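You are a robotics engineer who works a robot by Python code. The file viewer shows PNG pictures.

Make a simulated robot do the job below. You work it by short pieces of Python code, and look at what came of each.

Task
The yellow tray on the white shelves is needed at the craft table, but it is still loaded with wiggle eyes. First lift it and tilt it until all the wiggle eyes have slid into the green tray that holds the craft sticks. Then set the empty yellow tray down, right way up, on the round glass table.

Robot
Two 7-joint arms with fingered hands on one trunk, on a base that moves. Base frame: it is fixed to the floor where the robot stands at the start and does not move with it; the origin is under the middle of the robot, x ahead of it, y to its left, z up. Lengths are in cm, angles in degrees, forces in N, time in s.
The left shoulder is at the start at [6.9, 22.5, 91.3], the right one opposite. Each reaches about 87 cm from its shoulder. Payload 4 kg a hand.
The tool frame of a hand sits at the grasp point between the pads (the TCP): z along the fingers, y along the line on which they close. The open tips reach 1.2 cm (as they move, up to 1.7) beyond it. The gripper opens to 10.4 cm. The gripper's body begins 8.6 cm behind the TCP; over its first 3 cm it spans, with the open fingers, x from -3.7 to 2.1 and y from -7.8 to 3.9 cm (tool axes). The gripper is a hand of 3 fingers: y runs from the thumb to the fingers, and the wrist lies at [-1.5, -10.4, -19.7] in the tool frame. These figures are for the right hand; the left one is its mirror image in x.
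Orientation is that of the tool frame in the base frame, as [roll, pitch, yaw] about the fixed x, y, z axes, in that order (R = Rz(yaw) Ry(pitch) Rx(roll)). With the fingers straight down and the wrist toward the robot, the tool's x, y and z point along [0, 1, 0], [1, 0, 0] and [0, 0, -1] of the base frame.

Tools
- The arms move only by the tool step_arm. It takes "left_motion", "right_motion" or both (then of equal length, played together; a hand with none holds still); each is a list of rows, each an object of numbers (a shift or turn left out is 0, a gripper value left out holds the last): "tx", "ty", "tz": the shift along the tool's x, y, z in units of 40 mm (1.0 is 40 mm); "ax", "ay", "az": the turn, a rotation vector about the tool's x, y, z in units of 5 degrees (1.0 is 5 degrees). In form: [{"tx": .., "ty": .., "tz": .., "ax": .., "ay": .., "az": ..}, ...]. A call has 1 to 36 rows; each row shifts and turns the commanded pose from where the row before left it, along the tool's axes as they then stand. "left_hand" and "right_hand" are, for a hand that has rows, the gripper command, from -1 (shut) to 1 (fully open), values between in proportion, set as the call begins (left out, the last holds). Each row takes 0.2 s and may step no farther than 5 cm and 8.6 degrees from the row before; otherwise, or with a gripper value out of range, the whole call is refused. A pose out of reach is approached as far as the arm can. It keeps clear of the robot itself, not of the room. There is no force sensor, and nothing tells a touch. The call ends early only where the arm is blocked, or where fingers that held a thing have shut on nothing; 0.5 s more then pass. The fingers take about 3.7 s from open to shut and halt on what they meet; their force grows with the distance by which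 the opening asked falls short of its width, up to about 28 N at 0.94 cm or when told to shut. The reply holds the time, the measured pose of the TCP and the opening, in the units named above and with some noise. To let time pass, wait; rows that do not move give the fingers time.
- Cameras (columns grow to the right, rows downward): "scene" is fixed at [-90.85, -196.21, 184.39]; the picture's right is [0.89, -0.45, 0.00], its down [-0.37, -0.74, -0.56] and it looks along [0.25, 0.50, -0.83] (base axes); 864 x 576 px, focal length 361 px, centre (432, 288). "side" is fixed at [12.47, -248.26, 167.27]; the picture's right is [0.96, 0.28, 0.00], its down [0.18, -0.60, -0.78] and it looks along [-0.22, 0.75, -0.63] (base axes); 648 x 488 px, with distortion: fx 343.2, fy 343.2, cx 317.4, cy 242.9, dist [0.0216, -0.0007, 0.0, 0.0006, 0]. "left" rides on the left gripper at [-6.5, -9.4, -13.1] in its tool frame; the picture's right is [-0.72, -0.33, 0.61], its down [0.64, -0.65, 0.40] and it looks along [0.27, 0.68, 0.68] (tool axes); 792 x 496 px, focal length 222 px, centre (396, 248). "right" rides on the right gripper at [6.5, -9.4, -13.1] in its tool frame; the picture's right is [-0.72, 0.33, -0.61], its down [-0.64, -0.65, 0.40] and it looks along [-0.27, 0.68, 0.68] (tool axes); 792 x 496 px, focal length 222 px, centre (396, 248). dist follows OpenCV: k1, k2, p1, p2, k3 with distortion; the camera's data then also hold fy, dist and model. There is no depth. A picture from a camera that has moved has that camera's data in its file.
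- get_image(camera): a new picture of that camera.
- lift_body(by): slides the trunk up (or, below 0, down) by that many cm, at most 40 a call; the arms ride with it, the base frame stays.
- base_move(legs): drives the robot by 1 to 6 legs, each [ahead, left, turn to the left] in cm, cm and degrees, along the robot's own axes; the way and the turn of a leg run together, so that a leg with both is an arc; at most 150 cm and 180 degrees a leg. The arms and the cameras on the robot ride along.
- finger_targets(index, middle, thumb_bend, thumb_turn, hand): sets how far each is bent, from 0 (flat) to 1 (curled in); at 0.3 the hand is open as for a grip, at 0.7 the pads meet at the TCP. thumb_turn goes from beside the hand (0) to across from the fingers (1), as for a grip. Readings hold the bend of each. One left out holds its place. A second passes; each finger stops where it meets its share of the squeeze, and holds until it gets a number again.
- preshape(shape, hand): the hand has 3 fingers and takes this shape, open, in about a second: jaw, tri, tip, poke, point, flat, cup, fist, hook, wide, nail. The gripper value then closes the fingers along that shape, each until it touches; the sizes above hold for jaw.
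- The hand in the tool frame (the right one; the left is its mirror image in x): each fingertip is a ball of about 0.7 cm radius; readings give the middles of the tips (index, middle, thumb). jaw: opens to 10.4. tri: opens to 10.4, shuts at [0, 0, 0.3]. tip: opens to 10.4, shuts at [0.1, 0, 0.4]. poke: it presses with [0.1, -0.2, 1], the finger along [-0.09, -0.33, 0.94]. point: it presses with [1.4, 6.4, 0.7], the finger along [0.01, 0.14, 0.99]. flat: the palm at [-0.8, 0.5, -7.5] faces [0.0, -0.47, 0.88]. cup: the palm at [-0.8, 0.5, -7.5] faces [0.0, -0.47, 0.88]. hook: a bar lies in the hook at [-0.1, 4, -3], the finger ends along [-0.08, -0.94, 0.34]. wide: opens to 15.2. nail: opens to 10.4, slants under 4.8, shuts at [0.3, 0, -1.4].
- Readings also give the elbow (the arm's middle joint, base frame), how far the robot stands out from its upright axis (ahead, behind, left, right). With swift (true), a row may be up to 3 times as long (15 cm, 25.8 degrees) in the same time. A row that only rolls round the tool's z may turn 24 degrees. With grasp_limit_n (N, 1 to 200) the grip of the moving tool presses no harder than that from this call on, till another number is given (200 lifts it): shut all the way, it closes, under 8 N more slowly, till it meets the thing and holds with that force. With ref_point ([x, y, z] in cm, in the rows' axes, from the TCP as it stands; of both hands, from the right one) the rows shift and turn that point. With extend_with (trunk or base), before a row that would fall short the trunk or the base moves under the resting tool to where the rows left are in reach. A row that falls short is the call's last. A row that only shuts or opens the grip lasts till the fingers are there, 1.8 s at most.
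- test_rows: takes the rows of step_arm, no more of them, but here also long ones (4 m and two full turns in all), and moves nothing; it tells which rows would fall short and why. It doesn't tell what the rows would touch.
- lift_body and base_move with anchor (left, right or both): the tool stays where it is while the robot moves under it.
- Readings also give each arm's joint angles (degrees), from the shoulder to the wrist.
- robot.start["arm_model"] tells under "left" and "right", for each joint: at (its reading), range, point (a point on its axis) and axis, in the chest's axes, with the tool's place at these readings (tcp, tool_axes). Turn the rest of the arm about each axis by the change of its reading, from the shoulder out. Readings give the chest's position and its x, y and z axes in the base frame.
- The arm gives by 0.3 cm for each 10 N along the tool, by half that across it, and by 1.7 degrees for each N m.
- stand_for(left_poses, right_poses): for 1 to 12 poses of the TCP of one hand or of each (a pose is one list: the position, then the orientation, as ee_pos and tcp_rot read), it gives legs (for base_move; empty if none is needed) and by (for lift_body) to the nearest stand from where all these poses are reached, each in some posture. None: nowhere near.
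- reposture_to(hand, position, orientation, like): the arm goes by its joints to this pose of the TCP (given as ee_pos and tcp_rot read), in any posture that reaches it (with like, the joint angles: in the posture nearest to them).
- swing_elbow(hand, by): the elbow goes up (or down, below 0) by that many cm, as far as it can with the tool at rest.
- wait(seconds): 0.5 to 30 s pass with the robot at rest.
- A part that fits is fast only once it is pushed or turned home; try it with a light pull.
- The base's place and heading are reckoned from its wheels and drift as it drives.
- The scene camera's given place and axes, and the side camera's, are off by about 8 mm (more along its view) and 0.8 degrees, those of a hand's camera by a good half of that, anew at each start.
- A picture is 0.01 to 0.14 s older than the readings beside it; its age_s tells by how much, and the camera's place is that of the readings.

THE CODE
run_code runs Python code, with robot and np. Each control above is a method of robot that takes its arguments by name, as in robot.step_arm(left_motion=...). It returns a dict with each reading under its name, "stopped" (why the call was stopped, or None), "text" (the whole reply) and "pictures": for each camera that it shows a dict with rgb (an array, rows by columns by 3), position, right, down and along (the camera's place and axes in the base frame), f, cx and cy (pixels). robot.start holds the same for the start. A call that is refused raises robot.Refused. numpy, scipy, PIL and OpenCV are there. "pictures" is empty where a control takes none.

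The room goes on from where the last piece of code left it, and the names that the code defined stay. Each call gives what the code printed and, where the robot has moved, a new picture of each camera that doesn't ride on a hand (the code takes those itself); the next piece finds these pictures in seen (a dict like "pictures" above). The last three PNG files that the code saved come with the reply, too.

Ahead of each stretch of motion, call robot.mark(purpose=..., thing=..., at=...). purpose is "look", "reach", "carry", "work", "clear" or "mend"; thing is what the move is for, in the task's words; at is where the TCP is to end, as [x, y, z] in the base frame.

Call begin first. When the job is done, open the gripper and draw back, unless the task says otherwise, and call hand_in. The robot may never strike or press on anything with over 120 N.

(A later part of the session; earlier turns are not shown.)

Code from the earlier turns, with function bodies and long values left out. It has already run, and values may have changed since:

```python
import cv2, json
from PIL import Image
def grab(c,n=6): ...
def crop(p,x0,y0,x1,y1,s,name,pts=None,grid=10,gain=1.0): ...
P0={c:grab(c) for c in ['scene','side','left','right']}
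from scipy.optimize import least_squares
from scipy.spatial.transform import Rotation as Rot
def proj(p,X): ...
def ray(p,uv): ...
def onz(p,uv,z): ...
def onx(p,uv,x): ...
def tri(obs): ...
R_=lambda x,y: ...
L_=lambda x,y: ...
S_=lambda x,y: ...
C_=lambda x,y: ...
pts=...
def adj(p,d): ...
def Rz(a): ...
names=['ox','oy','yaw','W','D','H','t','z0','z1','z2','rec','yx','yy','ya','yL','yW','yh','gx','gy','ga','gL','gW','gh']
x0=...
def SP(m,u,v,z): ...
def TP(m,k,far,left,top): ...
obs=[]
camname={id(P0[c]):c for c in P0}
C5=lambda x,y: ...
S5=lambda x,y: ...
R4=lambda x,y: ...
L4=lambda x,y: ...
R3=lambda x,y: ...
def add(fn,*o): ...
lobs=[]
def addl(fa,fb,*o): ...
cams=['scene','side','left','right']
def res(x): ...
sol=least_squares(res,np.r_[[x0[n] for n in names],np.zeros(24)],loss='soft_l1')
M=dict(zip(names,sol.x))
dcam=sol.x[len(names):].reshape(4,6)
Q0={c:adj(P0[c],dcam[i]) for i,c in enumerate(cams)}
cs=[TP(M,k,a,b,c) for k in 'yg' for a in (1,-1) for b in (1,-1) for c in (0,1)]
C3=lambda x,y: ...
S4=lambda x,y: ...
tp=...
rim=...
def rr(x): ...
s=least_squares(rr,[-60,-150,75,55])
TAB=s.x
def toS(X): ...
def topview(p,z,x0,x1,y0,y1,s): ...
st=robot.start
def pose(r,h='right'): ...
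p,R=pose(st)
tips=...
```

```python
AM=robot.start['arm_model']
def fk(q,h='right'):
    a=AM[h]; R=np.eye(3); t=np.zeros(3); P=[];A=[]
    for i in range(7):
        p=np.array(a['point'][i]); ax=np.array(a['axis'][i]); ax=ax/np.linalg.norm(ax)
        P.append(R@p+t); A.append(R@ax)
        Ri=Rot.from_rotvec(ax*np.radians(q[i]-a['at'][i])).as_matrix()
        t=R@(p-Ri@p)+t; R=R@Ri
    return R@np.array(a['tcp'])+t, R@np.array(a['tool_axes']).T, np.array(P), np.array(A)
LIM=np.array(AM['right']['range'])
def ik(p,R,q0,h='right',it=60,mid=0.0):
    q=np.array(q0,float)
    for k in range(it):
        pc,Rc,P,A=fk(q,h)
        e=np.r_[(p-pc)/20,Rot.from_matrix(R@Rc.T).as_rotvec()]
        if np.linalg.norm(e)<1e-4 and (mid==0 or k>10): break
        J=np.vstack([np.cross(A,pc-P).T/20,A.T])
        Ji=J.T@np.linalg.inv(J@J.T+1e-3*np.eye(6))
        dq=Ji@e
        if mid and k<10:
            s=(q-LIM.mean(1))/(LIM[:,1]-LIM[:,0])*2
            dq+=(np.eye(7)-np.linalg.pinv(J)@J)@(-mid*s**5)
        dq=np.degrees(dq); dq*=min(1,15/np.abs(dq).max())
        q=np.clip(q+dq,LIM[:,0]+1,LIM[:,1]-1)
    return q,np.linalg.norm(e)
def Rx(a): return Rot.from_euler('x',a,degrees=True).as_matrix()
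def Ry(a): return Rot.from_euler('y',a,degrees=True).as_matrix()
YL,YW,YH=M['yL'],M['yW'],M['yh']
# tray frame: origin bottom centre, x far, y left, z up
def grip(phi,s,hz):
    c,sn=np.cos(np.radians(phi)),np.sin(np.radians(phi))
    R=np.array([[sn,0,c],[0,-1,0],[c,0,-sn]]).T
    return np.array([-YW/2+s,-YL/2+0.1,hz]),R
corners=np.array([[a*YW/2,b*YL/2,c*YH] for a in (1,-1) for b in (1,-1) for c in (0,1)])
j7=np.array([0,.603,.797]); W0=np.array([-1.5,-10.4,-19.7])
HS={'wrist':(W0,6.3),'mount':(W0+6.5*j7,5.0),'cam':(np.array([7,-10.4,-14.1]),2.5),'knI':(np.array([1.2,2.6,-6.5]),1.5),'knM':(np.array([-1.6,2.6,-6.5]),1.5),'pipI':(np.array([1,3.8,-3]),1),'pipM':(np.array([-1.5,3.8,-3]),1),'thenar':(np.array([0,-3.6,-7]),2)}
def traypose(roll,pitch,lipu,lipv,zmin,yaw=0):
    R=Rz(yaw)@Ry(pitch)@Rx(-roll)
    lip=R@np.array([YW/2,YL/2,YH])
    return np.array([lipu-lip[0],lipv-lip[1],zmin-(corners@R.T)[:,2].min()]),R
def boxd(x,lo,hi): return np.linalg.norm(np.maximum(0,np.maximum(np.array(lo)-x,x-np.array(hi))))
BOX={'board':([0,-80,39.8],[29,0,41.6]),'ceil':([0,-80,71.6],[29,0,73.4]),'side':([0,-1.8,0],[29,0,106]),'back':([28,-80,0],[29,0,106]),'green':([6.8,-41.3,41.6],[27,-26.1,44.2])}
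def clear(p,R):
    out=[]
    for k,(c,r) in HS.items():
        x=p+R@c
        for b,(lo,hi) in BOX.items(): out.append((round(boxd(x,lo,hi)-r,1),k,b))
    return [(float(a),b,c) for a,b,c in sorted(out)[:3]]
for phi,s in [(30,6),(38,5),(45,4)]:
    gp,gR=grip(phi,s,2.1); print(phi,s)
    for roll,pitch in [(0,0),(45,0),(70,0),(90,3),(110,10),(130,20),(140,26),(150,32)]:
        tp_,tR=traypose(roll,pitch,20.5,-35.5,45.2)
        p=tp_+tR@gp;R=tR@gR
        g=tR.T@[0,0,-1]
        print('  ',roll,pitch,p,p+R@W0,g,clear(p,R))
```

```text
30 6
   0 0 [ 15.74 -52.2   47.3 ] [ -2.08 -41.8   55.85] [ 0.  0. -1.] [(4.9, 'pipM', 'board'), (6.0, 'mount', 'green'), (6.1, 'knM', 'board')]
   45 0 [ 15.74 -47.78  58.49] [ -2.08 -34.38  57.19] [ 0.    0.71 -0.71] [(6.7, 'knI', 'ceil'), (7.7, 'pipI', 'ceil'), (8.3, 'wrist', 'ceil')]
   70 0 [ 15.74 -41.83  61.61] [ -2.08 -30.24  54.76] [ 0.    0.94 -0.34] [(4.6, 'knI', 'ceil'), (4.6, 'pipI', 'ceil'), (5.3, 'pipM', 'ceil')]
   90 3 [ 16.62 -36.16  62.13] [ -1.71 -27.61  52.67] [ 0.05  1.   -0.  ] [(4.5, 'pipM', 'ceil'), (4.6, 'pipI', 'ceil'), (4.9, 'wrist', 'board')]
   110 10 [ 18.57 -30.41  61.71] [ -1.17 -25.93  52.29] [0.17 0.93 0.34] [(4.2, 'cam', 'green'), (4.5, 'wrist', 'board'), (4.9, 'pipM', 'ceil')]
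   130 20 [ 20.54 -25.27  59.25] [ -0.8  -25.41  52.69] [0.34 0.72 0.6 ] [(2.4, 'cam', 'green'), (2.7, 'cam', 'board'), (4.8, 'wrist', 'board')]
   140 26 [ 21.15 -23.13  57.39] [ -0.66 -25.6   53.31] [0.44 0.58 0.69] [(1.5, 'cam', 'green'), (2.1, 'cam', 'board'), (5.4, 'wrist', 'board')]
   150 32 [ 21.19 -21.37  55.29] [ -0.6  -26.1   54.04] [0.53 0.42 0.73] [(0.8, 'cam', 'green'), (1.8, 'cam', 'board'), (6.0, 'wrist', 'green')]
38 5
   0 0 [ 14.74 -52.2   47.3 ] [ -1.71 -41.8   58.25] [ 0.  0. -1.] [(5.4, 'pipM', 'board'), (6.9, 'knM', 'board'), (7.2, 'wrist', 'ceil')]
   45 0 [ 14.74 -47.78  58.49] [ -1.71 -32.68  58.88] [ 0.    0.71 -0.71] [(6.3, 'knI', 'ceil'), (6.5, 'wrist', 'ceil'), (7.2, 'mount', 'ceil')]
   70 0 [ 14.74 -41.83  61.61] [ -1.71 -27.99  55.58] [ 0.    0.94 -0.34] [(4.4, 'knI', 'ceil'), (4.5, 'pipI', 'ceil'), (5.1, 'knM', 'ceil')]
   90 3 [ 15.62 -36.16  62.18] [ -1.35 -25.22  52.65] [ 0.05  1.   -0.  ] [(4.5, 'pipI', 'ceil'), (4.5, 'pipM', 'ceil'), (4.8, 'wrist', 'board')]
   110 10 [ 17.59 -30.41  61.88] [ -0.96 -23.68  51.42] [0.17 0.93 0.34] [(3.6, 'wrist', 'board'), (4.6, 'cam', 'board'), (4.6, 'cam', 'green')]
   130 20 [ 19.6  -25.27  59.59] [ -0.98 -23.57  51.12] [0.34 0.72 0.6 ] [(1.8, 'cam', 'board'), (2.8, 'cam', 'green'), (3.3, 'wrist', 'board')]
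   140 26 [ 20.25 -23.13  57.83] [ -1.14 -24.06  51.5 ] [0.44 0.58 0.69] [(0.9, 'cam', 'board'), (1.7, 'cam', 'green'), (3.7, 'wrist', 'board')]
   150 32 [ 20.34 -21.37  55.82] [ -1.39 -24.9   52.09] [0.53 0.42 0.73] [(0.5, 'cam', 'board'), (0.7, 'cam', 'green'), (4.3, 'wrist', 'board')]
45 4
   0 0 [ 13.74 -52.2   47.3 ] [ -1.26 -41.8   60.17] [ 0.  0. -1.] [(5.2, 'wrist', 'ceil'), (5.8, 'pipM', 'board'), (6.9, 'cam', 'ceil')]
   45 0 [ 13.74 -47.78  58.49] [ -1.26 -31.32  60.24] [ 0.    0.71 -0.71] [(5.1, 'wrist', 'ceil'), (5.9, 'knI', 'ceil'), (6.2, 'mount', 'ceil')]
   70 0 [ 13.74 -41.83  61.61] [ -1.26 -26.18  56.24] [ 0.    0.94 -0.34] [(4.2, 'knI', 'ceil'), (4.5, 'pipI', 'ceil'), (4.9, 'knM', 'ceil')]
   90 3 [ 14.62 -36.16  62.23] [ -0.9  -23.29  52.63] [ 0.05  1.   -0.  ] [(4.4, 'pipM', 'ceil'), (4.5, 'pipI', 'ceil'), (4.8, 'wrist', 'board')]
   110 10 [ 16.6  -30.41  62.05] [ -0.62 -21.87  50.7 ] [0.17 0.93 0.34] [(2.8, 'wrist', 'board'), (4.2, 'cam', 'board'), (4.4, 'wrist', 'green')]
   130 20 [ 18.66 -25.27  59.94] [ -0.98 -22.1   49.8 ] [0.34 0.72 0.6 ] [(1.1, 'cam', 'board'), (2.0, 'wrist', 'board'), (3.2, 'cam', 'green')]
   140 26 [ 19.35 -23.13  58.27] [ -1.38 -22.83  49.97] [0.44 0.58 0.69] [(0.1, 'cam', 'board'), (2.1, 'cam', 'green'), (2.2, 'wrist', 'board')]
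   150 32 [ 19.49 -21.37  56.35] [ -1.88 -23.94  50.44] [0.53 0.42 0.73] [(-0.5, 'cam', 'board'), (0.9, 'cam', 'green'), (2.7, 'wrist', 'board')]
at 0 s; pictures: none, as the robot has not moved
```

```python
from scipy.spatial.transform import Slerp
RS=Rz(M['yaw']); OS=np.array([M['ox'],M['oy'],0])
def S2B(p,R=None):
    return (OS+RS@np.array(p,float)) if R is None else (OS+RS@np.array(p,float),RS@R)
def interp(keys,dp=2.0,da=5.0):
    out=[]
    for (p0,R0),(p1,R1) in zip(keys[:-1],keys[1:]):
        ang=np.degrees(Rot.from_matrix(R0.T@R1).magnitude())
        n=max(1,int(np.ceil(max(np.linalg.norm(p1-p0)/dp,ang/da))))
        sl=Slerp([0,1],Rot.from_matrix([R0,R1]))
        for i in range(1,n+1): out.append((p0+(p1-p0)*i/n,sl(i/n).as_matrix()))
    return out
gp,gR=grip(32,5.8,2.1)
yc=toS([M['yx'],M['yy'],M['z1']])
G=(yc+gp,gR)
keys=[(G[0]+[-22,0,10],gR),G,(G[0]+[-2,0,5],gR)]
for roll,pitch in [(0,0),(45,0),(70,0),(90,3),(110,12),(130,24),(145,32)]:
    tp_,tR=traypose(roll,pitch,20.5,-35.5,45.2); keys.append((tp_+tR@gp,tR@gR))
def evalstand(u,v,hd,zc,q0,verbose=False):
    Rb=Rz(hd); c=np.array([u,v,zc]); q=np.array(q0,float); Qs=[];emax=0
    q,e=ik(Rb.T@(keys[0][0]-c),Rb.T@keys[0][1],q,it=200,mid=0.05); Qs.append(q); emax=e
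    if verbose: print(q,e)
    for k in range(len(keys)-1):
        for p,R in interp(keys[k:k+2],4,8):
            q,e=ik(Rb.T@(p-c),Rb.T@R,q); Qs.append(q); emax=max(emax,e)
        if verbose: print(q,round(e,4),'elbow',c+Rb@fk(q)[2][3])
    Qs=np.array(Qs)
    return emax,np.minimum(Qs-LIM[:,0],LIM[:,1]-Qs).min(0),np.abs(np.diff(Qs,axis=0)).max()
for stand in [(-55,-5,0,72),(-55,0,-10,72),(-48,-5,0,85)]:
  for q0 in [[10,20,0,90,90,50,0],[10,20,0,90,-90,50,0],[7.7,26.4,-0.7,134.6,21.6,-101.4,20.7]]:
    print(stand,q0); print(evalstand(*stand,q0,True))
```

```text
2.31] 0.0001 elbow [-19.66 -42.91  82.89]
[ 103.85   42.12 -146.     93.02 -163.    105.9    -8.56] 0.0447 elbow [-16.69 -36.73  82.63]
[ 103.75   32.86 -146.     90.03 -163.    111.12  -22.65] 0.1648 elbow [-15.19 -31.92  81.47]
[ 106.78   25.58 -146.     89.16 -163.    104.4   -38.74] 0.3309 elbow [-14.91 -27.52  82.12]
[ 110.62   20.4  -146.     90.73 -163.     90.56  -50.4 ] 0.5341 elbow [-15.36 -24.08  83.42]
[ 113.35   17.52 -146.     93.87 -163.     80.84  -55.05] 0.7083 elbow [-15.89 -22.09  84.41]
(np.float64(0.7082537527048187), array([ 56.65,  40.52,   1.  ,  12.11,   1.  ,   1.  , 116.95]), np.float64(10.107756309303056))
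(-55, -5, 0, 72) [7.7, 26.4, -0.7, 134.6, 21.6, -101.4, 20.7]
[  2.54 -14.85 -23.98 129.42 -65.62 -86.63 103.44] 1.826023793442631e-08
[ 32.39  -9.52  -2.42  75.27 -58.6  -68.84 128.36] 0.0001 elbow [-29.18 -20.17  46.67]
[ 31.35 -10.99  -2.8   85.83 -57.37 -74.13 119.76] 0.0 elbow [-29.83 -19.46  46.45]
[ 24.54  13.96  18.47  88.38 -24.48 -57.83 100.58] 0.0 elbow [-31.36 -34.85  45.38]
[ 23.59  18.03   2.23  93.89 -59.72 -54.25  99.04] 0.0 elbow [-31.72 -36.29  45.61]
[ 23.41  21.07  -8.68  92.54 -80.08 -53.71  99.87] 0.0 elbow [-31.86 -37.37  45.91]
[ 25.02  23.82 -17.26  89.47 -91.06 -52.45  95.27] 0.0 elbow [-31.14 -38.28  46.71]
[ 28.19  25.9  -22.58  87.78 -90.65 -42.92  80.23] 0.0001 elbow [-29.66 -38.83  47.94]
[ 30.64  28.01 -25.43  87.43 -77.86 -27.62  57.29] 0.0 elbow [-28.58 -39.56  49.11]
[ 33.85  34.87 -32.96  88.35 -57.83 -21.02  38.02] 0.0001 elbow [-27.61 -42.35  51.65]
(np.float64(6.903787188068325e-05), array([ 68.54,   8.15, 114.04,  14.58,  72.44,  28.37,  43.64]), np.float64(9.924041674168791))
(-55, 0, -10, 72) [10, 20, 0, 90, 90, 50, 0]
[  7.24 -11.9  -24.41 125.87 123.46  85.42 -78.  ] 4.628177379682347e-09
[ 38.21  -9.91  -7.51  66.18 125.87  64.91 -49.94] 0.0 elbow [-29.85 -18.76  48.66]
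[ 36.32 -10.96  -7.51  77.95 127.86  70.72 -59.07] 0.0 elbow [-30.68 -18.25  48.06]
[ 34.14  14.83  10.84  74.05 157.91  51.83 -77.48] 0.0 elbow [-32.01 -33.48  48.54]
[ 32.76  17.35  -4.64  81.82 120.8   49.67 -75.48] 0.0 elbow [-32.74 -34.08  48.25]
[ 32.59  19.7  -15.63  81.38  99.58  50.63 -72.8 ] 0.0 elbow [-33.02 -34.79  48.36]
[ 34.33  21.75 -24.52  78.67  87.9   50.57 -76.2 ] 0.0 elbow [-32.44 -35.42  49.1 ]
[ 37.61  23.38 -30.37  77.1   86.08  41.58 -89.12] 0.0001 elbow [-31.15 -35.9   50.44]
[  40.22   25.12  -33.61   76.7    92.31   25.43 -106.4 ] 0.0 elbow [-30.22 -36.55  51.69]
[  41.78   28.17  -36.94   77.46  104.73   13.48 -123.32] 0.0 elbow [-29.98 -37.89  52.83]
(np.float64(9.983794148469533e-05), array([ 73.24,  10.89, 110.06,  18.13,   6.09,  29.58,  48.68]), np.float64(11.366670474955356))
(-55, 0, -10, 72) [10, 20, 0, 90, -90, 50, 0]
[  84.94   46.8   -96.6   128.38 -149.83  114.     19.77] 9.553320958270088e-05
[  79.29   23.93  -98.82   67.52 -154.48   79.      5.62] 0.0 elbow [-19.51 -31.27  67.88]
[  83.47   30.34  -97.11   79.52 -152.02   85.      5.02] 0.0 elbow [-19.85 -33.89  71.4 ]
[  76.6    58.87 -102.46   75.3  -159.92   52.14    1.83] 0.0 elbow [-28.97 -47.42  72.99]
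[ 101.05   43.57 -139.32   82.47 -163.     81.33    2.17] 0.0001 elbow [-22.94 -38.77  81.48]
[ 103.36   32.06 -146.     81.74 -163.     96.5    -7.44] 0.0542 elbow [-20.28 -33.1   81.15]
[ 103.12   23.77 -146.     79.15 -163.    102.31  -20.82] 0.1875 elbow [-18.89 -28.89  79.8 ]
[ 105.78   17.11 -146.     78.51 -163.     96.47  -35.81] 0.3637 elbow [-18.46 -24.88  80.19]
[ 109.52   12.04 -146.     80.38 -163.     83.77  -45.95] 0.588 elbow [-18.66 -21.48  81.33]
[ 112.53    8.85 -146.     84.03 -163.     75.16  -48.97] 0.7916 elbow [-19.07 -19.23  82.33]
(np.float64(0.7915969407367608), array([ 57.47,  31.85,   1.  ,  15.62,   1.  ,   1.  , 123.03]), np.float64(11.576075542789795))
(-55, 0, -10, 72) [7.7, 26.4, -0.7, 134.6, 21.6, -101.4, 20.7]
[  6.01 -14.41 -23.62 125.82 -57.77 -83.11 100.5 ] 1.9541201137226392e-08
[ 38.02 -11.34  -5.38  66.21 -55.93 -63.74 129.12] 0.0 elbow [-30.   -18.08  48.66]
[ 36.09 -12.67  -5.5   77.97 -53.89 -69.35 119.81] 0.0 elbow [-30.87 -17.42  48.1 ]
[ 34.43  13.3   12.92  74.1  -23.   -51.24 100.67] 0.0 elbow [-31.78 -32.76  48.43]
[ 32.63  15.51  -2.51  81.83 -60.5  -48.08 103.28] 0.0 elbow [-32.65 -33.22  47.95]
[ 32.17  18.01 -13.58  81.38 -82.21 -48.91 106.83] 0.0 elbow [-33.07 -34.01  47.97]
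[ 33.72  20.3  -22.55  78.66 -94.08 -48.98 103.9 ] 0.0 elbow [-32.57 -34.76  48.68]
[ 36.85  21.97 -28.26  77.07 -96.09 -39.96  91.08] 0.0001 elbow [-31.32 -35.29  49.95]
[ 39.2   23.43 -30.96  76.66 -90.08 -23.43  73.48] 0.0 elbow [-30.45 -35.84  51.05]
[ 40.47  26.22 -33.76  77.39 -75.42 -11.18  53.84] 0.0001 elbow [-30.25 -37.09  52.01]
(np.float64(7.289685478075124e-05), array([ 72.01,   8.44, 113.24,  18.18,  67.91,  31.89,  42.88]), np.float64(11.355267093567704))
(-48, -5, 0, 85) [10, 20, 0, 90, 90, 50, 0]
[-23.55  -9.13 -31.69 125.67 108.3   69.76 -54.23] 9.307706309704272e-09
[ 16.82 -10.12  -8.09  72.74 112.48  60.64 -36.03] 0.0001 elbow [-29.48 -20.79  55.75]
[ 12.54 -12.05  -9.18  86.19 114.78  64.23 -46.59] 0.0 elbow [-31.74 -19.92  55.21]
[  7.78  14.73  11.15  87.53 150.25  45.58 -62.55] 0.0 elbow [-33.57 -35.96  55.  ]
[  7.    14.51  -0.75  93.85 103.99  50.2  -60.2 ] 0.0 elbow [-33.97 -35.27  54.72]
[  7.95  17.16 -11.25  90.66  81.67  56.4  -60.01] 0.0 elbow [-33.47 -36.13  55.08]
[ 10.41  18.98 -18.9   86.05  69.53  58.45 -66.6 ] 0.0 elbow [-32.14 -36.64  55.58]
[ 13.24  20.45 -23.45  84.7   65.46  49.23 -80.87] 0.0 elbow [-30.61 -37.08  56.19]
[ 15.    21.99 -25.47  85.22  66.73  31.98 -95.83] 0.0 elbow [-29.67 -37.71  56.75]
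[  15.18   23.69  -26.16   86.33   68.1    17.83 -104.81] 0.0001 elbow [-29.59 -38.55  57.1 ]
(np.float64(8.910735223490047e-05), array([ 42.45,  10.95, 115.31,  18.33,  13.75,  45.24,  67.19]), np.float64(9.899577597102919))
(-48, -5, 0, 85) [10, 20, 0, 90, -90, 50, 0]
[  87.8    27.06 -126.36  127.19 -135.53  114.     63.66] 8.784879966888248e-05
[  79.82   18.92 -128.39   73.67 -140.96   80.2    37.65] 0.0001 elbow [ -7.87 -27.84  79.21]
[  86.65   24.28 -127.42   87.36 -139.39   85.41   39.65] 0.0 elbow [ -7.19 -29.48  83.96]
[  83.58   52.42 -146.     88.   -163.     61.12   50.68] 0.036 elbow [-12.43 -44.86  86.71]
[  88.28   45.34 -146.     94.43 -161.66  101.03   19.31] 0.0001 elbow [-10.16 -40.86  87.89]
[  87.26   35.55 -146.     91.2  -163.    114.      2.22] 0.1335 elbow [ -8.33 -36.15  85.77]
[  87.19   25.63 -146.     87.1  -163.    114.    -14.25] 0.3612 elbow [ -7.33 -30.97  84.07]
[  90.6    18.41 -146.     86.24 -163.    114.    -33.81] 0.3819 elbow [ -7.02 -26.52  84.81]
[  94.98   12.71 -146.     88.58 -163.    105.83  -48.68] 0.5268 elbow [ -7.22 -22.71  86.34]
[  98.44    8.41 -146.     92.36 -163.     96.39  -54.65] 0.716 elbow [ -7.71 -19.86  87.53]
(np.float64(0.7160482966347089), array([ 71.56,  31.41,   1.  ,  16.81,   1.  ,   1.  , 108.34]), np.float64(10.028288851234919))
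(-48, -5, 0, 85) [7.7, 26.4, -0.7, 134.6, 21.6, -101.4, 20.7]
[-31.21 -21.11 -28.52 125.24 -76.7  -56.47 121.6 ] 1.0934069264850897e-07
[ 16.34 -16.72   0.66  72.73 -75.16 -54.38 141.45] 0.0 elbow [-30.16 -17.7   56.37]
[ 11.73 -20.21  -0.85  86.17 -72.3  -56.6  129.98] 0.0 elbow [-32.58 -16.02  56.23]
[  9.53   7.78  18.85  87.68 -30.71 -41.96 108.43] 0.0 elbow [-32.7  -32.48  54.44]
[  7.58   5.     8.26  93.91 -83.24 -40.83 117.37] 0.0 elbow [-33.74 -30.48  53.93]
[   6.98    9.22   -3.4    90.6  -107.62  -48.61  122.24] 0.0 elbow [-34.02 -32.24  54.09]
[   8.65   12.07  -11.27   85.95 -120.25  -51.99  117.12] 0.0 elbow [-33.09 -33.34  54.5 ]
[  10.98   13.71  -15.6    84.57 -125.81  -43.06  104.11] 0.0 elbow [-31.79 -33.92  54.97]
[  12.53   15.36  -17.65   85.06 -127.53  -25.83   91.63] 0.0001 elbow [-30.92 -34.65  55.4 ]
[  13.02   18.27  -19.75   86.19 -129.02  -12.74   86.47] 0.0 elbow [-30.66 -36.09  55.87]
(np.float64(8.170121766502824e-05), array([ 34.79,   1.  , 118.48,  18.76,  34.98,  58.4 ,  30.55]), np.float64(9.869978802137425))
at 0 s; pictures: none, as the robot has not moved
```

```python
keys[0]=(G[0]+[-14,0,8],gR)
print(evalstand(-54,-7,0,77,[7.7,26.4,-0.7,134.6,21.6,-101.4,20.7],True))
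def show(r,h='right'):
    print('t',r['time_s'],'stopped',r['stopped'])
    for k in [h+'_ee_pos',h+'_tcp_rot',h+'_finger_gap',h+'_bend',h+'_fingertips',h+'_joint angles','robot x, y, heading','chest position']: print('  ',k,r[k])
    print('   in shelf frame',toS(r[h+'_ee_pos']))
def arc_leg(cur,tgt):
    th=tgt[2]-cur[2]; d=Rz(-cur[2]-th/2)@np.array([tgt[0]-cur[0],tgt[1]-cur[1],0]); d=d/np.sinc(np.radians(th/2)/np.pi)
    return [float(d[0]),float(d[1]),float(th)]
b=S2B([-54,-7,0]); leg=arc_leg(st['robot x, y, heading'],[b[0],b[1],M['yaw']]); print(b,leg)
robot.mark(purpose='reach',thing='yellow tray',at=[float(v) for v in S2B(G[0])])
r=robot.lift_body(by=-14); show(r)
V1={c:grab(c,4) for c in ['left','right']}; r1=r
r=robot.base_move(legs=[leg]); show(r); print(r['text'])
V2={c:grab(c,4) for c in cams}; r2=r
cs=[TP(M,k,a,b,c) for k in 'yg' for a in (1,-1) for b in (1,-1) for c in (0,1)]
crop(V2['right'],0,0,792,496,1.5,'r.png',gain=1.4,grid=50,pts=proj(V2['right'],cs))
crop(V2['left'],0,0,792,496,1.5,'l.png',gain=1.4,grid=50,pts=proj(V2['left'],cs))
```

```text
[  6.17 -18.66 -15.86 109.77 -66.78 -74.31 115.11] 4.5826668001809346e-08
[ 30.04 -12.69  -1.98  69.07 -65.17 -64.56 135.92] 0.0001 elbow [-29.61 -20.71  51.19]
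[ 27.34 -14.87  -2.76  81.36 -63.62 -68.92 126.04] 0.0 elbow [-31.07 -19.75  50.66]
[ 20.59  10.16  17.03  86.98 -29.57 -52.74 105.35] 0.0 elbow [-32.48 -35.04  48.82]
[ 19.64  12.85   1.68  91.94 -68.97 -51.77 105.99] 0.0 elbow [-32.85 -35.79  48.8 ]
[ 19.85  16.05  -9.39  89.38 -89.95 -53.89 107.21] 0.0 elbow [-32.75 -36.95  49.14]
[  21.79   18.56  -17.68   85.35 -101.12  -53.96  102.12] 0.0 elbow [-31.79 -37.76  49.85]
[  24.74   20.1   -22.36   83.5  -102.69  -44.16   87.66] 0.0001 elbow [-30.32 -38.12  50.79]
[ 26.37  20.65 -23.26  83.35 -95.94 -26.4   67.96] 0.0 elbow [-29.49 -38.23  51.33]
[ 26.03  20.81 -22.14  84.27 -77.62 -11.74  41.29] 0.0 elbow [-29.65 -38.4   51.29]
(np.float64(9.519878244693895e-05), array([ 72.17,   4.34, 123.31,  34.23,  61.31,  40.69,  36.08]), np.float64(13.529561379060773))
[ 24.41 -19.55   0.  ] [20.777775586789755, -23.72321538274674, 21.02613660565556]
t 2.3 stopped None
   right_ee_pos [46.96, -24.7, 50.56]
   right_tcp_rot [180.0, -0.1, 90.0]
   right_finger_gap 10.36
   right_bend [0.3, 0.3, 0.3, 0.97]
   right_fingertips [[0.57, 5.75, 0.26], [-1.06, 5.92, 0.45], [0.02, -5.84, 0.21]]
   right_joint angles [7.8, 26.3, -0.7, 134.6, 21.6, -101.5, 20.6]
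   robot x, y, heading [-0.28, -0.21, 0.2]
   chest position [0.16, 0.03, 77.23]
   in shelf frame [-34.84 -19.97  50.56]
t 4.5 stopped None
   right_ee_pos [77.28, -25.96, 50.59]
   right_tcp_rot [-179.9, 0.0, 110.8]
   right_finger_gap 10.35
   right_bend [0.3, 0.3, 0.3, 0.97]
   right_fingertips [[0.57, 5.75, 0.26], [-1.06, 5.92, 0.45], [0.02, -5.84, 0.21]]
   right_joint angles [7.8, 26.3, -0.9, 134.6, 21.4, -101.6, 20.7]
   robot x, y, heading [24.66, -19.34, 20.5]
   chest position [24.63, -19.57, 77.22]
   in shelf frame [ -7.03 -32.12  50.59]
time_s: 4.5
left_ee_pos: [57.67, 9.62, 45.33]
left_tcp_rot: [-179.8, 0.1, 110.7]
left_finger_gap: 10.37
left_shape: jaw
left_bend: [0.3, 0.3, 0.3, 0.97]
left_fingertips: [[-0.58, 5.75, 0.28], [1.09, 5.88, 0.46], [-0.14, -5.95, 0.26]]
left_joint angles: [-4.1, 8.9, -17.1, 140.1, -4.0, -98.4, 17.2]
left_elbow: [22.34, 8.05, 45.37]
right_ee_pos: [77.28, -25.96, 50.59]
right_tcp_rot: [-179.9, 0.0, 110.8]
right_finger_gap: 10.35
right_shape: jaw
right_bend: [0.3, 0.3, 0.3, 0.97]
right_fingertips: [[0.57, 5.75, 0.26], [-1.06, 5.92, 0.45], [0.02, -5.84, 0.21]]
right_joint angles: [7.8, 26.3, -0.9, 134.6, 21.4, -101.6, 20.7]
right_elbow: [50.95, -48.33, 49.6]
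trunk travel left (down, up): [-18.8, 75.2]
robot x, y, heading: [24.66, -19.34, 20.5]
stands out: [54.6, 33.5, 32.8, 43.5]
chest position: [24.63, -19.57, 77.22]
chest axes: [[0.9354, 0.3536, -0.0013], [-0.3536, 0.9354, 0.0006], [0.0014, -0.0001, 1.0]]
at 5 s; pictures: scene, side, r.png, l.png
```

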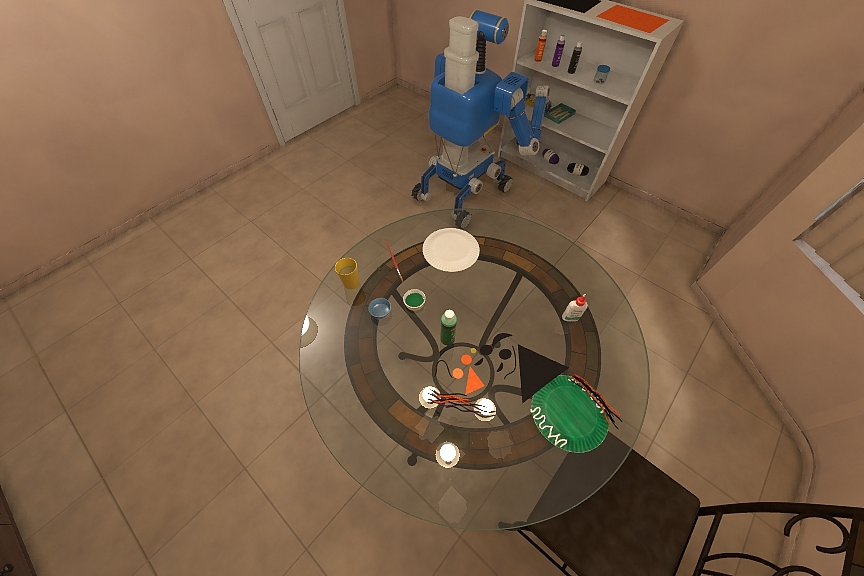

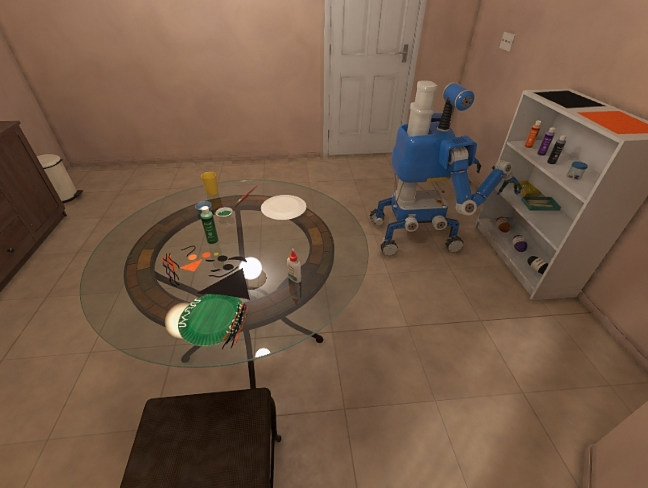

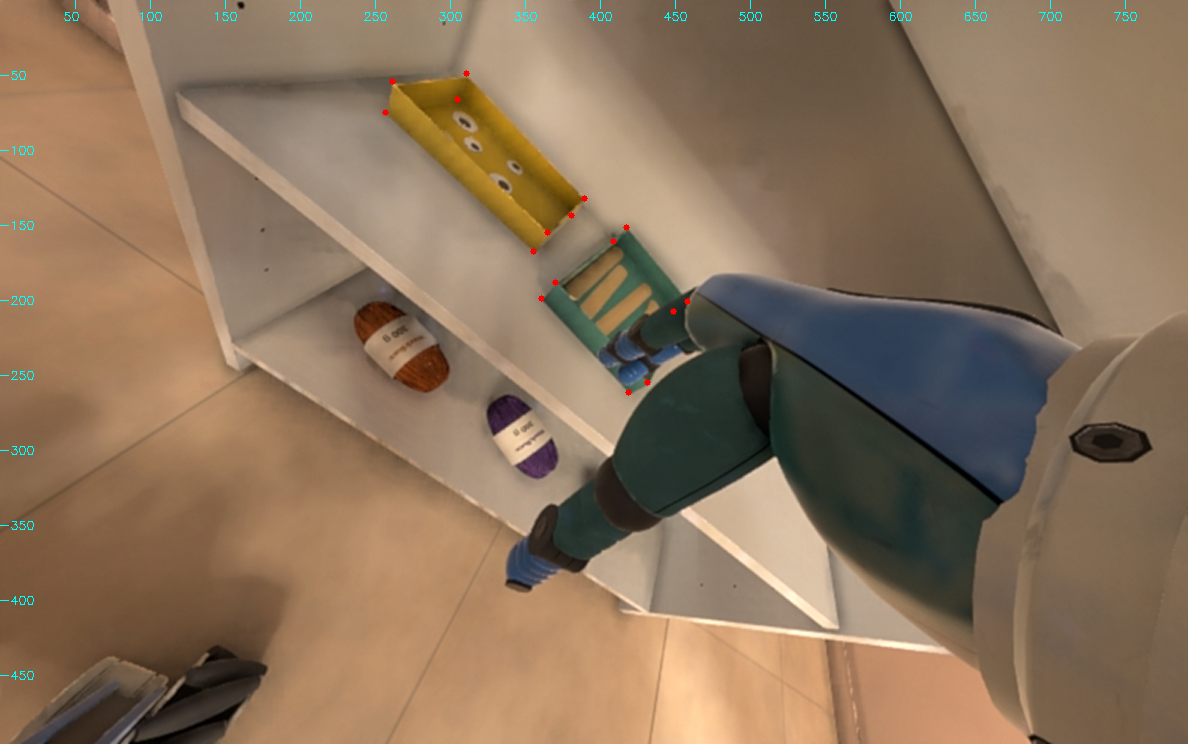

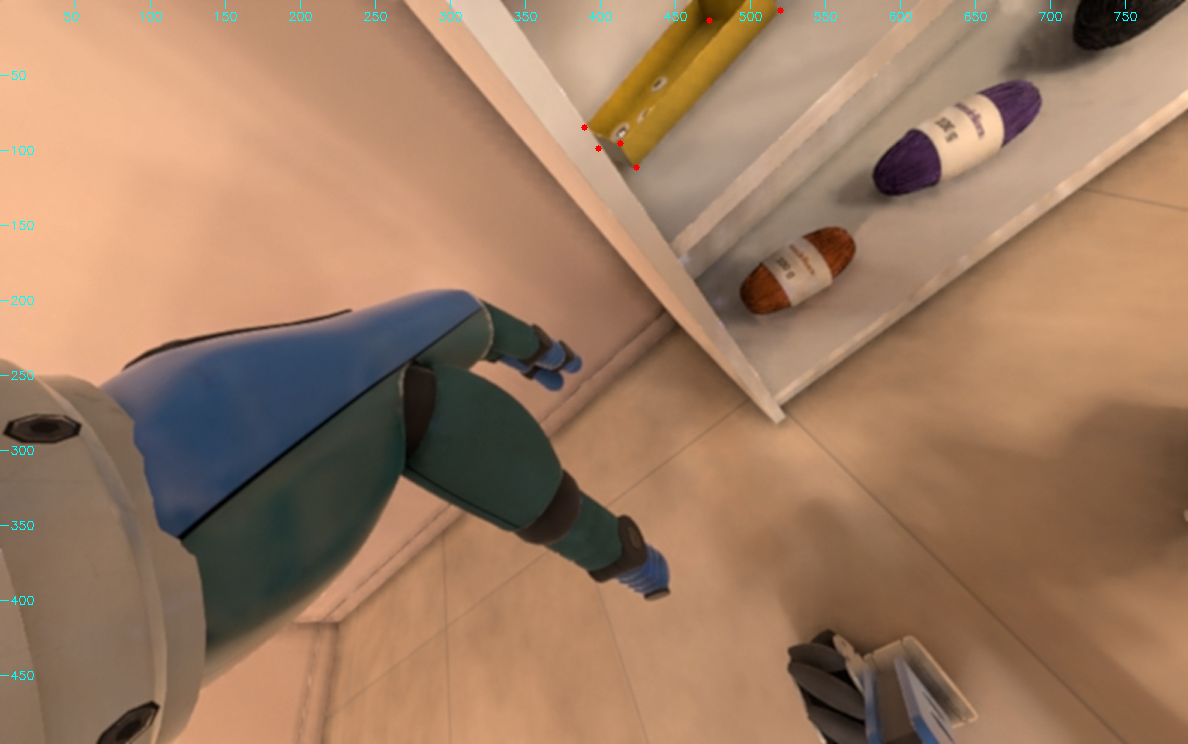

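```python
def rows_from(p,R,path):
    rows=[]
    for p1,R1 in path:
        t=R.T@(p1-p)/4; a=np.degrees(Rot.from_matrix(R.T@R1).as_rotvec())/5
        rows.append(dict(zip(['tx','ty','tz','ax','ay','az'],map(float,np.r_[t,a])))); p,R=p1,R1
    return rows
def now(n=4,h='right'):
    rs=[robot.get_image(camera='right') for i in range(n)]
    if h+'_ee_pos' not in rs[0]: return None
    ps=[pose(r,h) for r in rs]
    return np.mean([a for a,b in ps],0),Rot.from_matrix([b for a,b in ps]).mean().as_matrix()
print(robot.get_image(camera='right').keys())
cur=pose(r2)
def B2S(p,R): return toS(p),RS.T@R
PRE=(np.array([9,-22.0,51.5]),gR)
path=interp([cur,S2B(*PRE)],3,6)
for p,R in path[::3]: print(toS(p),toS(p+R@W0),clear(*B2S(p,R)))
print(len(path))
t=robot.test_rows(right_motion=rows_from(*cur,path+[S2B(*k) for k in keys[1:]])); print(t['text'])
crop(V2['right'],240,35,470,275,5,'r.png',gain=1.5)
crop(V1['right'],240,80,440,280,5,'r1.png',gain=1.5)
```

```text
dict_keys(['stopped', 'text', 'taken', 'pictures'])
[ -6.14 -31.56  50.64] [-17.49 -32.97  69.82] [(10.0, 'mount', 'ceil'), (11.3, 'wrist', 'ceil'), (11.4, 'pipM', 'board')]
[ -3.47 -29.87  50.79] [-17.51 -30.67  68.14] [(10.1, 'mount', 'ceil'), (11.4, 'pipI', 'green'), (11.4, 'pipM', 'board')]
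[ -0.8  -28.18  50.94] [-17.03 -27.53  66.26] [(10.2, 'mount', 'ceil'), (10.6, 'pipM', 'green'), (10.7, 'cam', 'ceil')]
[  1.87 -26.5   51.1 ] [-15.85 -23.69  64.39] [(8.3, 'cam', 'ceil'), (9.6, 'pipM', 'green'), (10.1, 'mount', 'ceil')]
[  4.55 -24.81  51.25] [-13.83 -19.33  62.68] [(6.2, 'cam', 'ceil'), (8.6, 'pipM', 'green'), (9.7, 'pipI', 'green')]
[  7.22 -23.12  51.4 ] [-10.93 -14.71  61.32] [(4.6, 'cam', 'ceil'), (7.4, 'pipM', 'green'), (8.7, 'cam', 'side')]
18
every row is in reach
right fingertips at the last pose, as now bent (base frame): [[100.5, -0.9, 58.7], [100.8, -1.6, 60.2], [100.6, -11.4, 53.5]]
at 5 s; pictures: scene, side, r.png, r1.png
```

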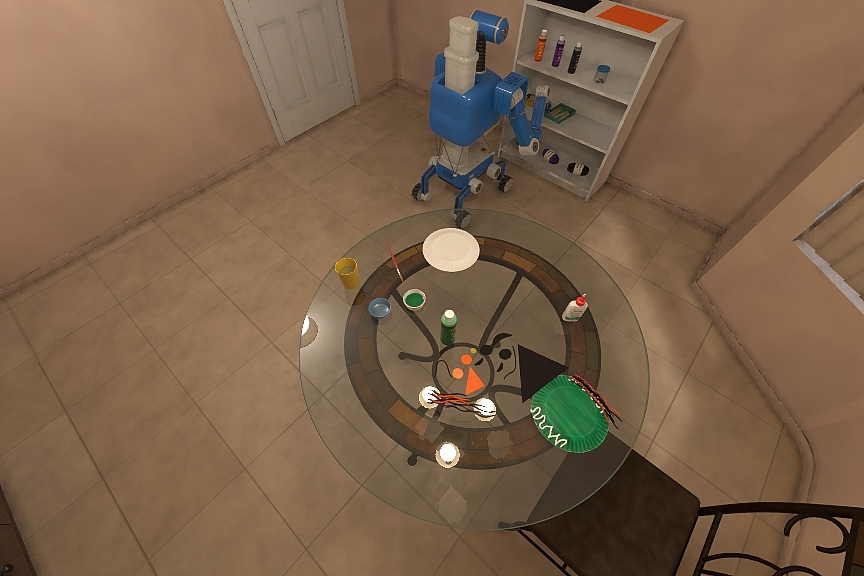

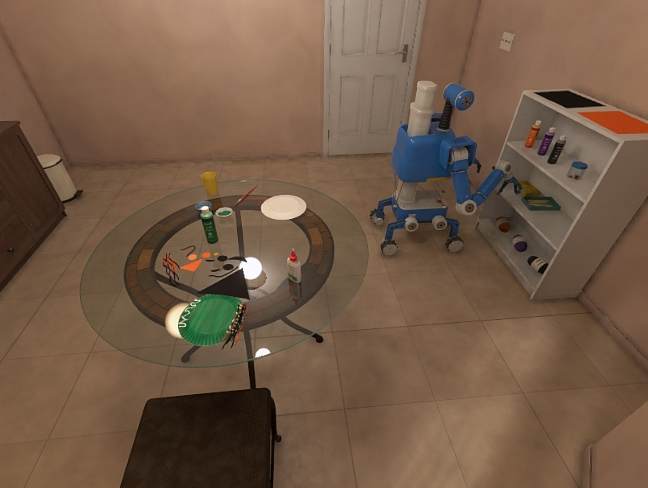

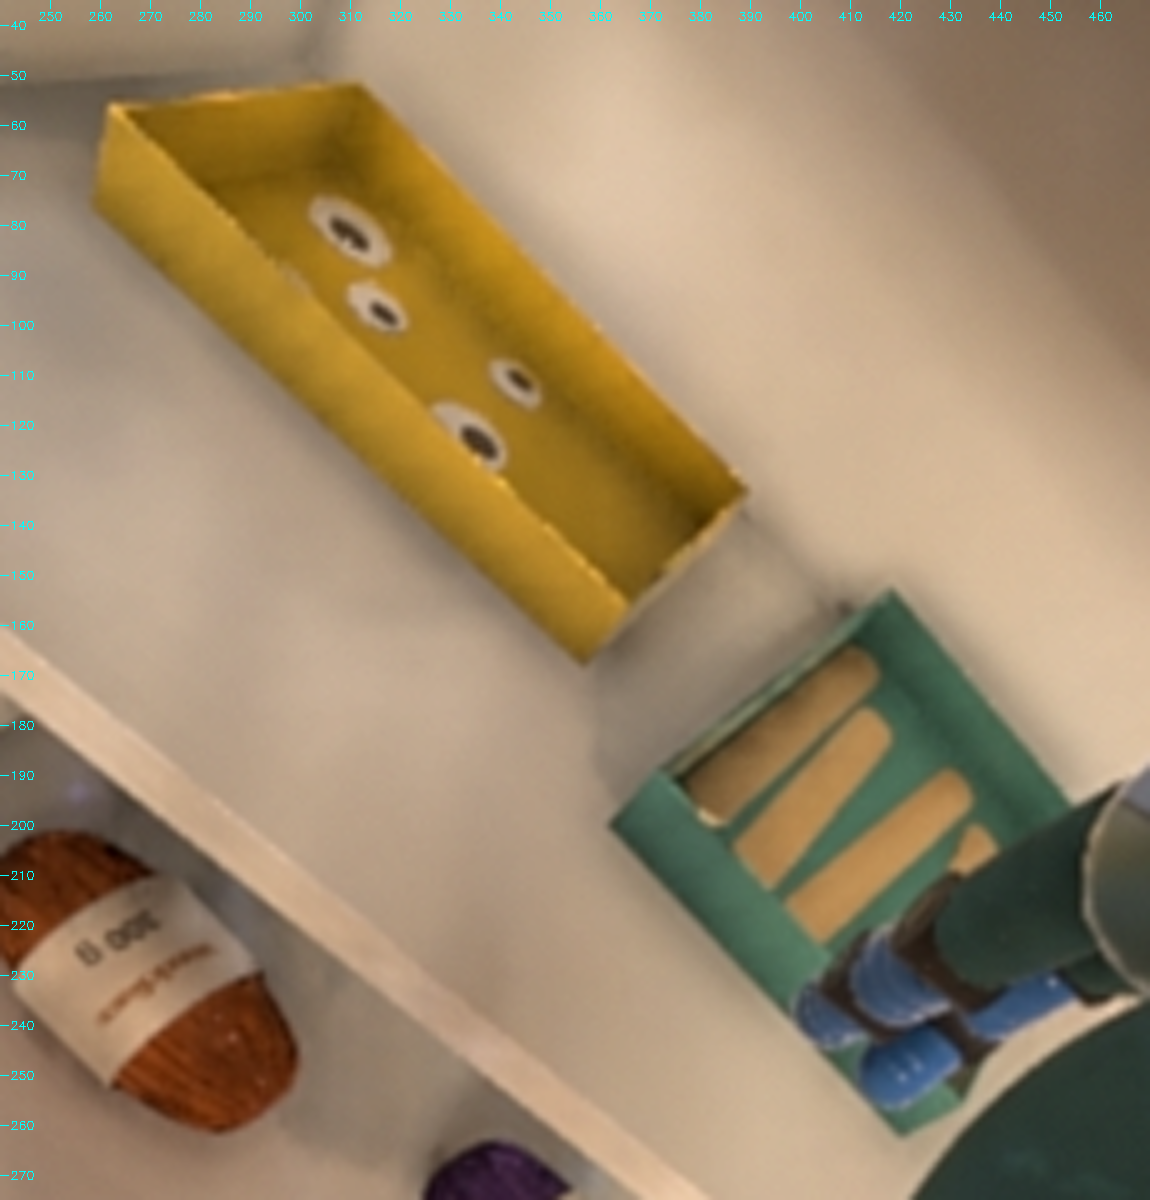

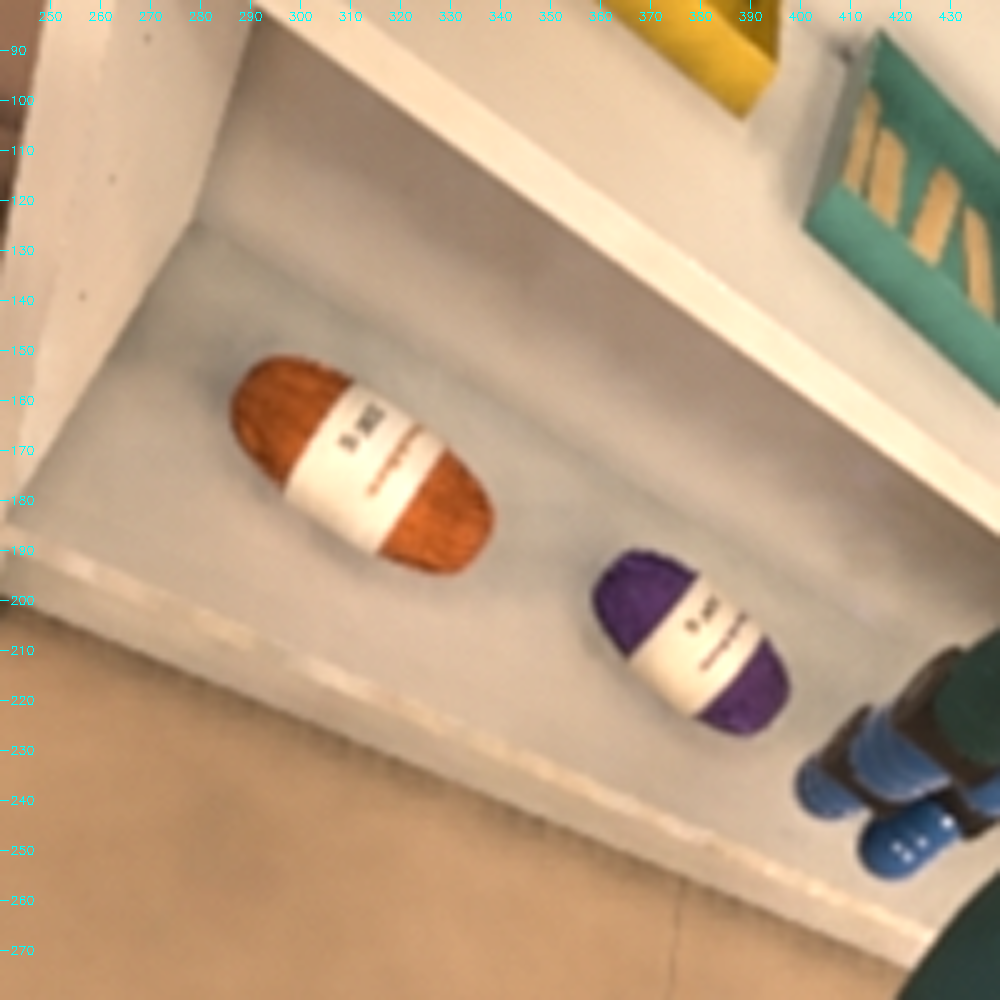

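```python
PRE=(np.array([9,-22.2,50.0]),gR)
path=interp([cur,S2B(*PRE)],3,6.5)
robot.mark(purpose='reach',thing='yellow tray',at=[float(v) for v in S2B(G[0])])
r=robot.step_arm(right_motion=rows_from(*cur,path),right_hand=-0.4); show(r); r3=r
cmd=path[-1]
print('target',cmd[0],Rot.from_matrix(cmd[1]).as_euler('xyz',degrees=True))
V3={c:grab(c,6) for c in cams}
def tipsB(r):
    p,R=pose(r); return [p+R@np.array(t) for t in r['right_fingertips']]
crop(V3['right'],0,0,792,496,1.5,'r.png',gain=1.4,grid=50,pts=proj(V3['right'],cs+tipsB(r)))
crop(V3['right'],220,130,480,390,4.5,'r1.png',gain=1.5)
```

```text
t 8.7 stopped None
   right_ee_pos [88.65, -10.93, 49.9]
   right_tcp_rot [179.9, -58.0, 21.5]
   right_finger_gap 3.18
   right_bend [0.58, 0.58, 0.58, 1.0]
   right_fingertips [[0.57, 2.31, 0.42], [-1.09, 2.29, 0.36], [0.03, -2.41, 0.23]]
   right_joint angles [22.3, 7.2, -30.6, 101.1, -44.9, -94.2, 134.3]
   robot x, y, heading [24.64, -19.35, 20.5]
   chest position [24.6, -19.38, 77.18]
   in shelf frame [  9.01 -22.23  49.9 ]
target [ 88.64 -10.91  50.  ] [180.   -58.    21.23]
at 9 s; pictures: scene, side, r.png, r1.png
```

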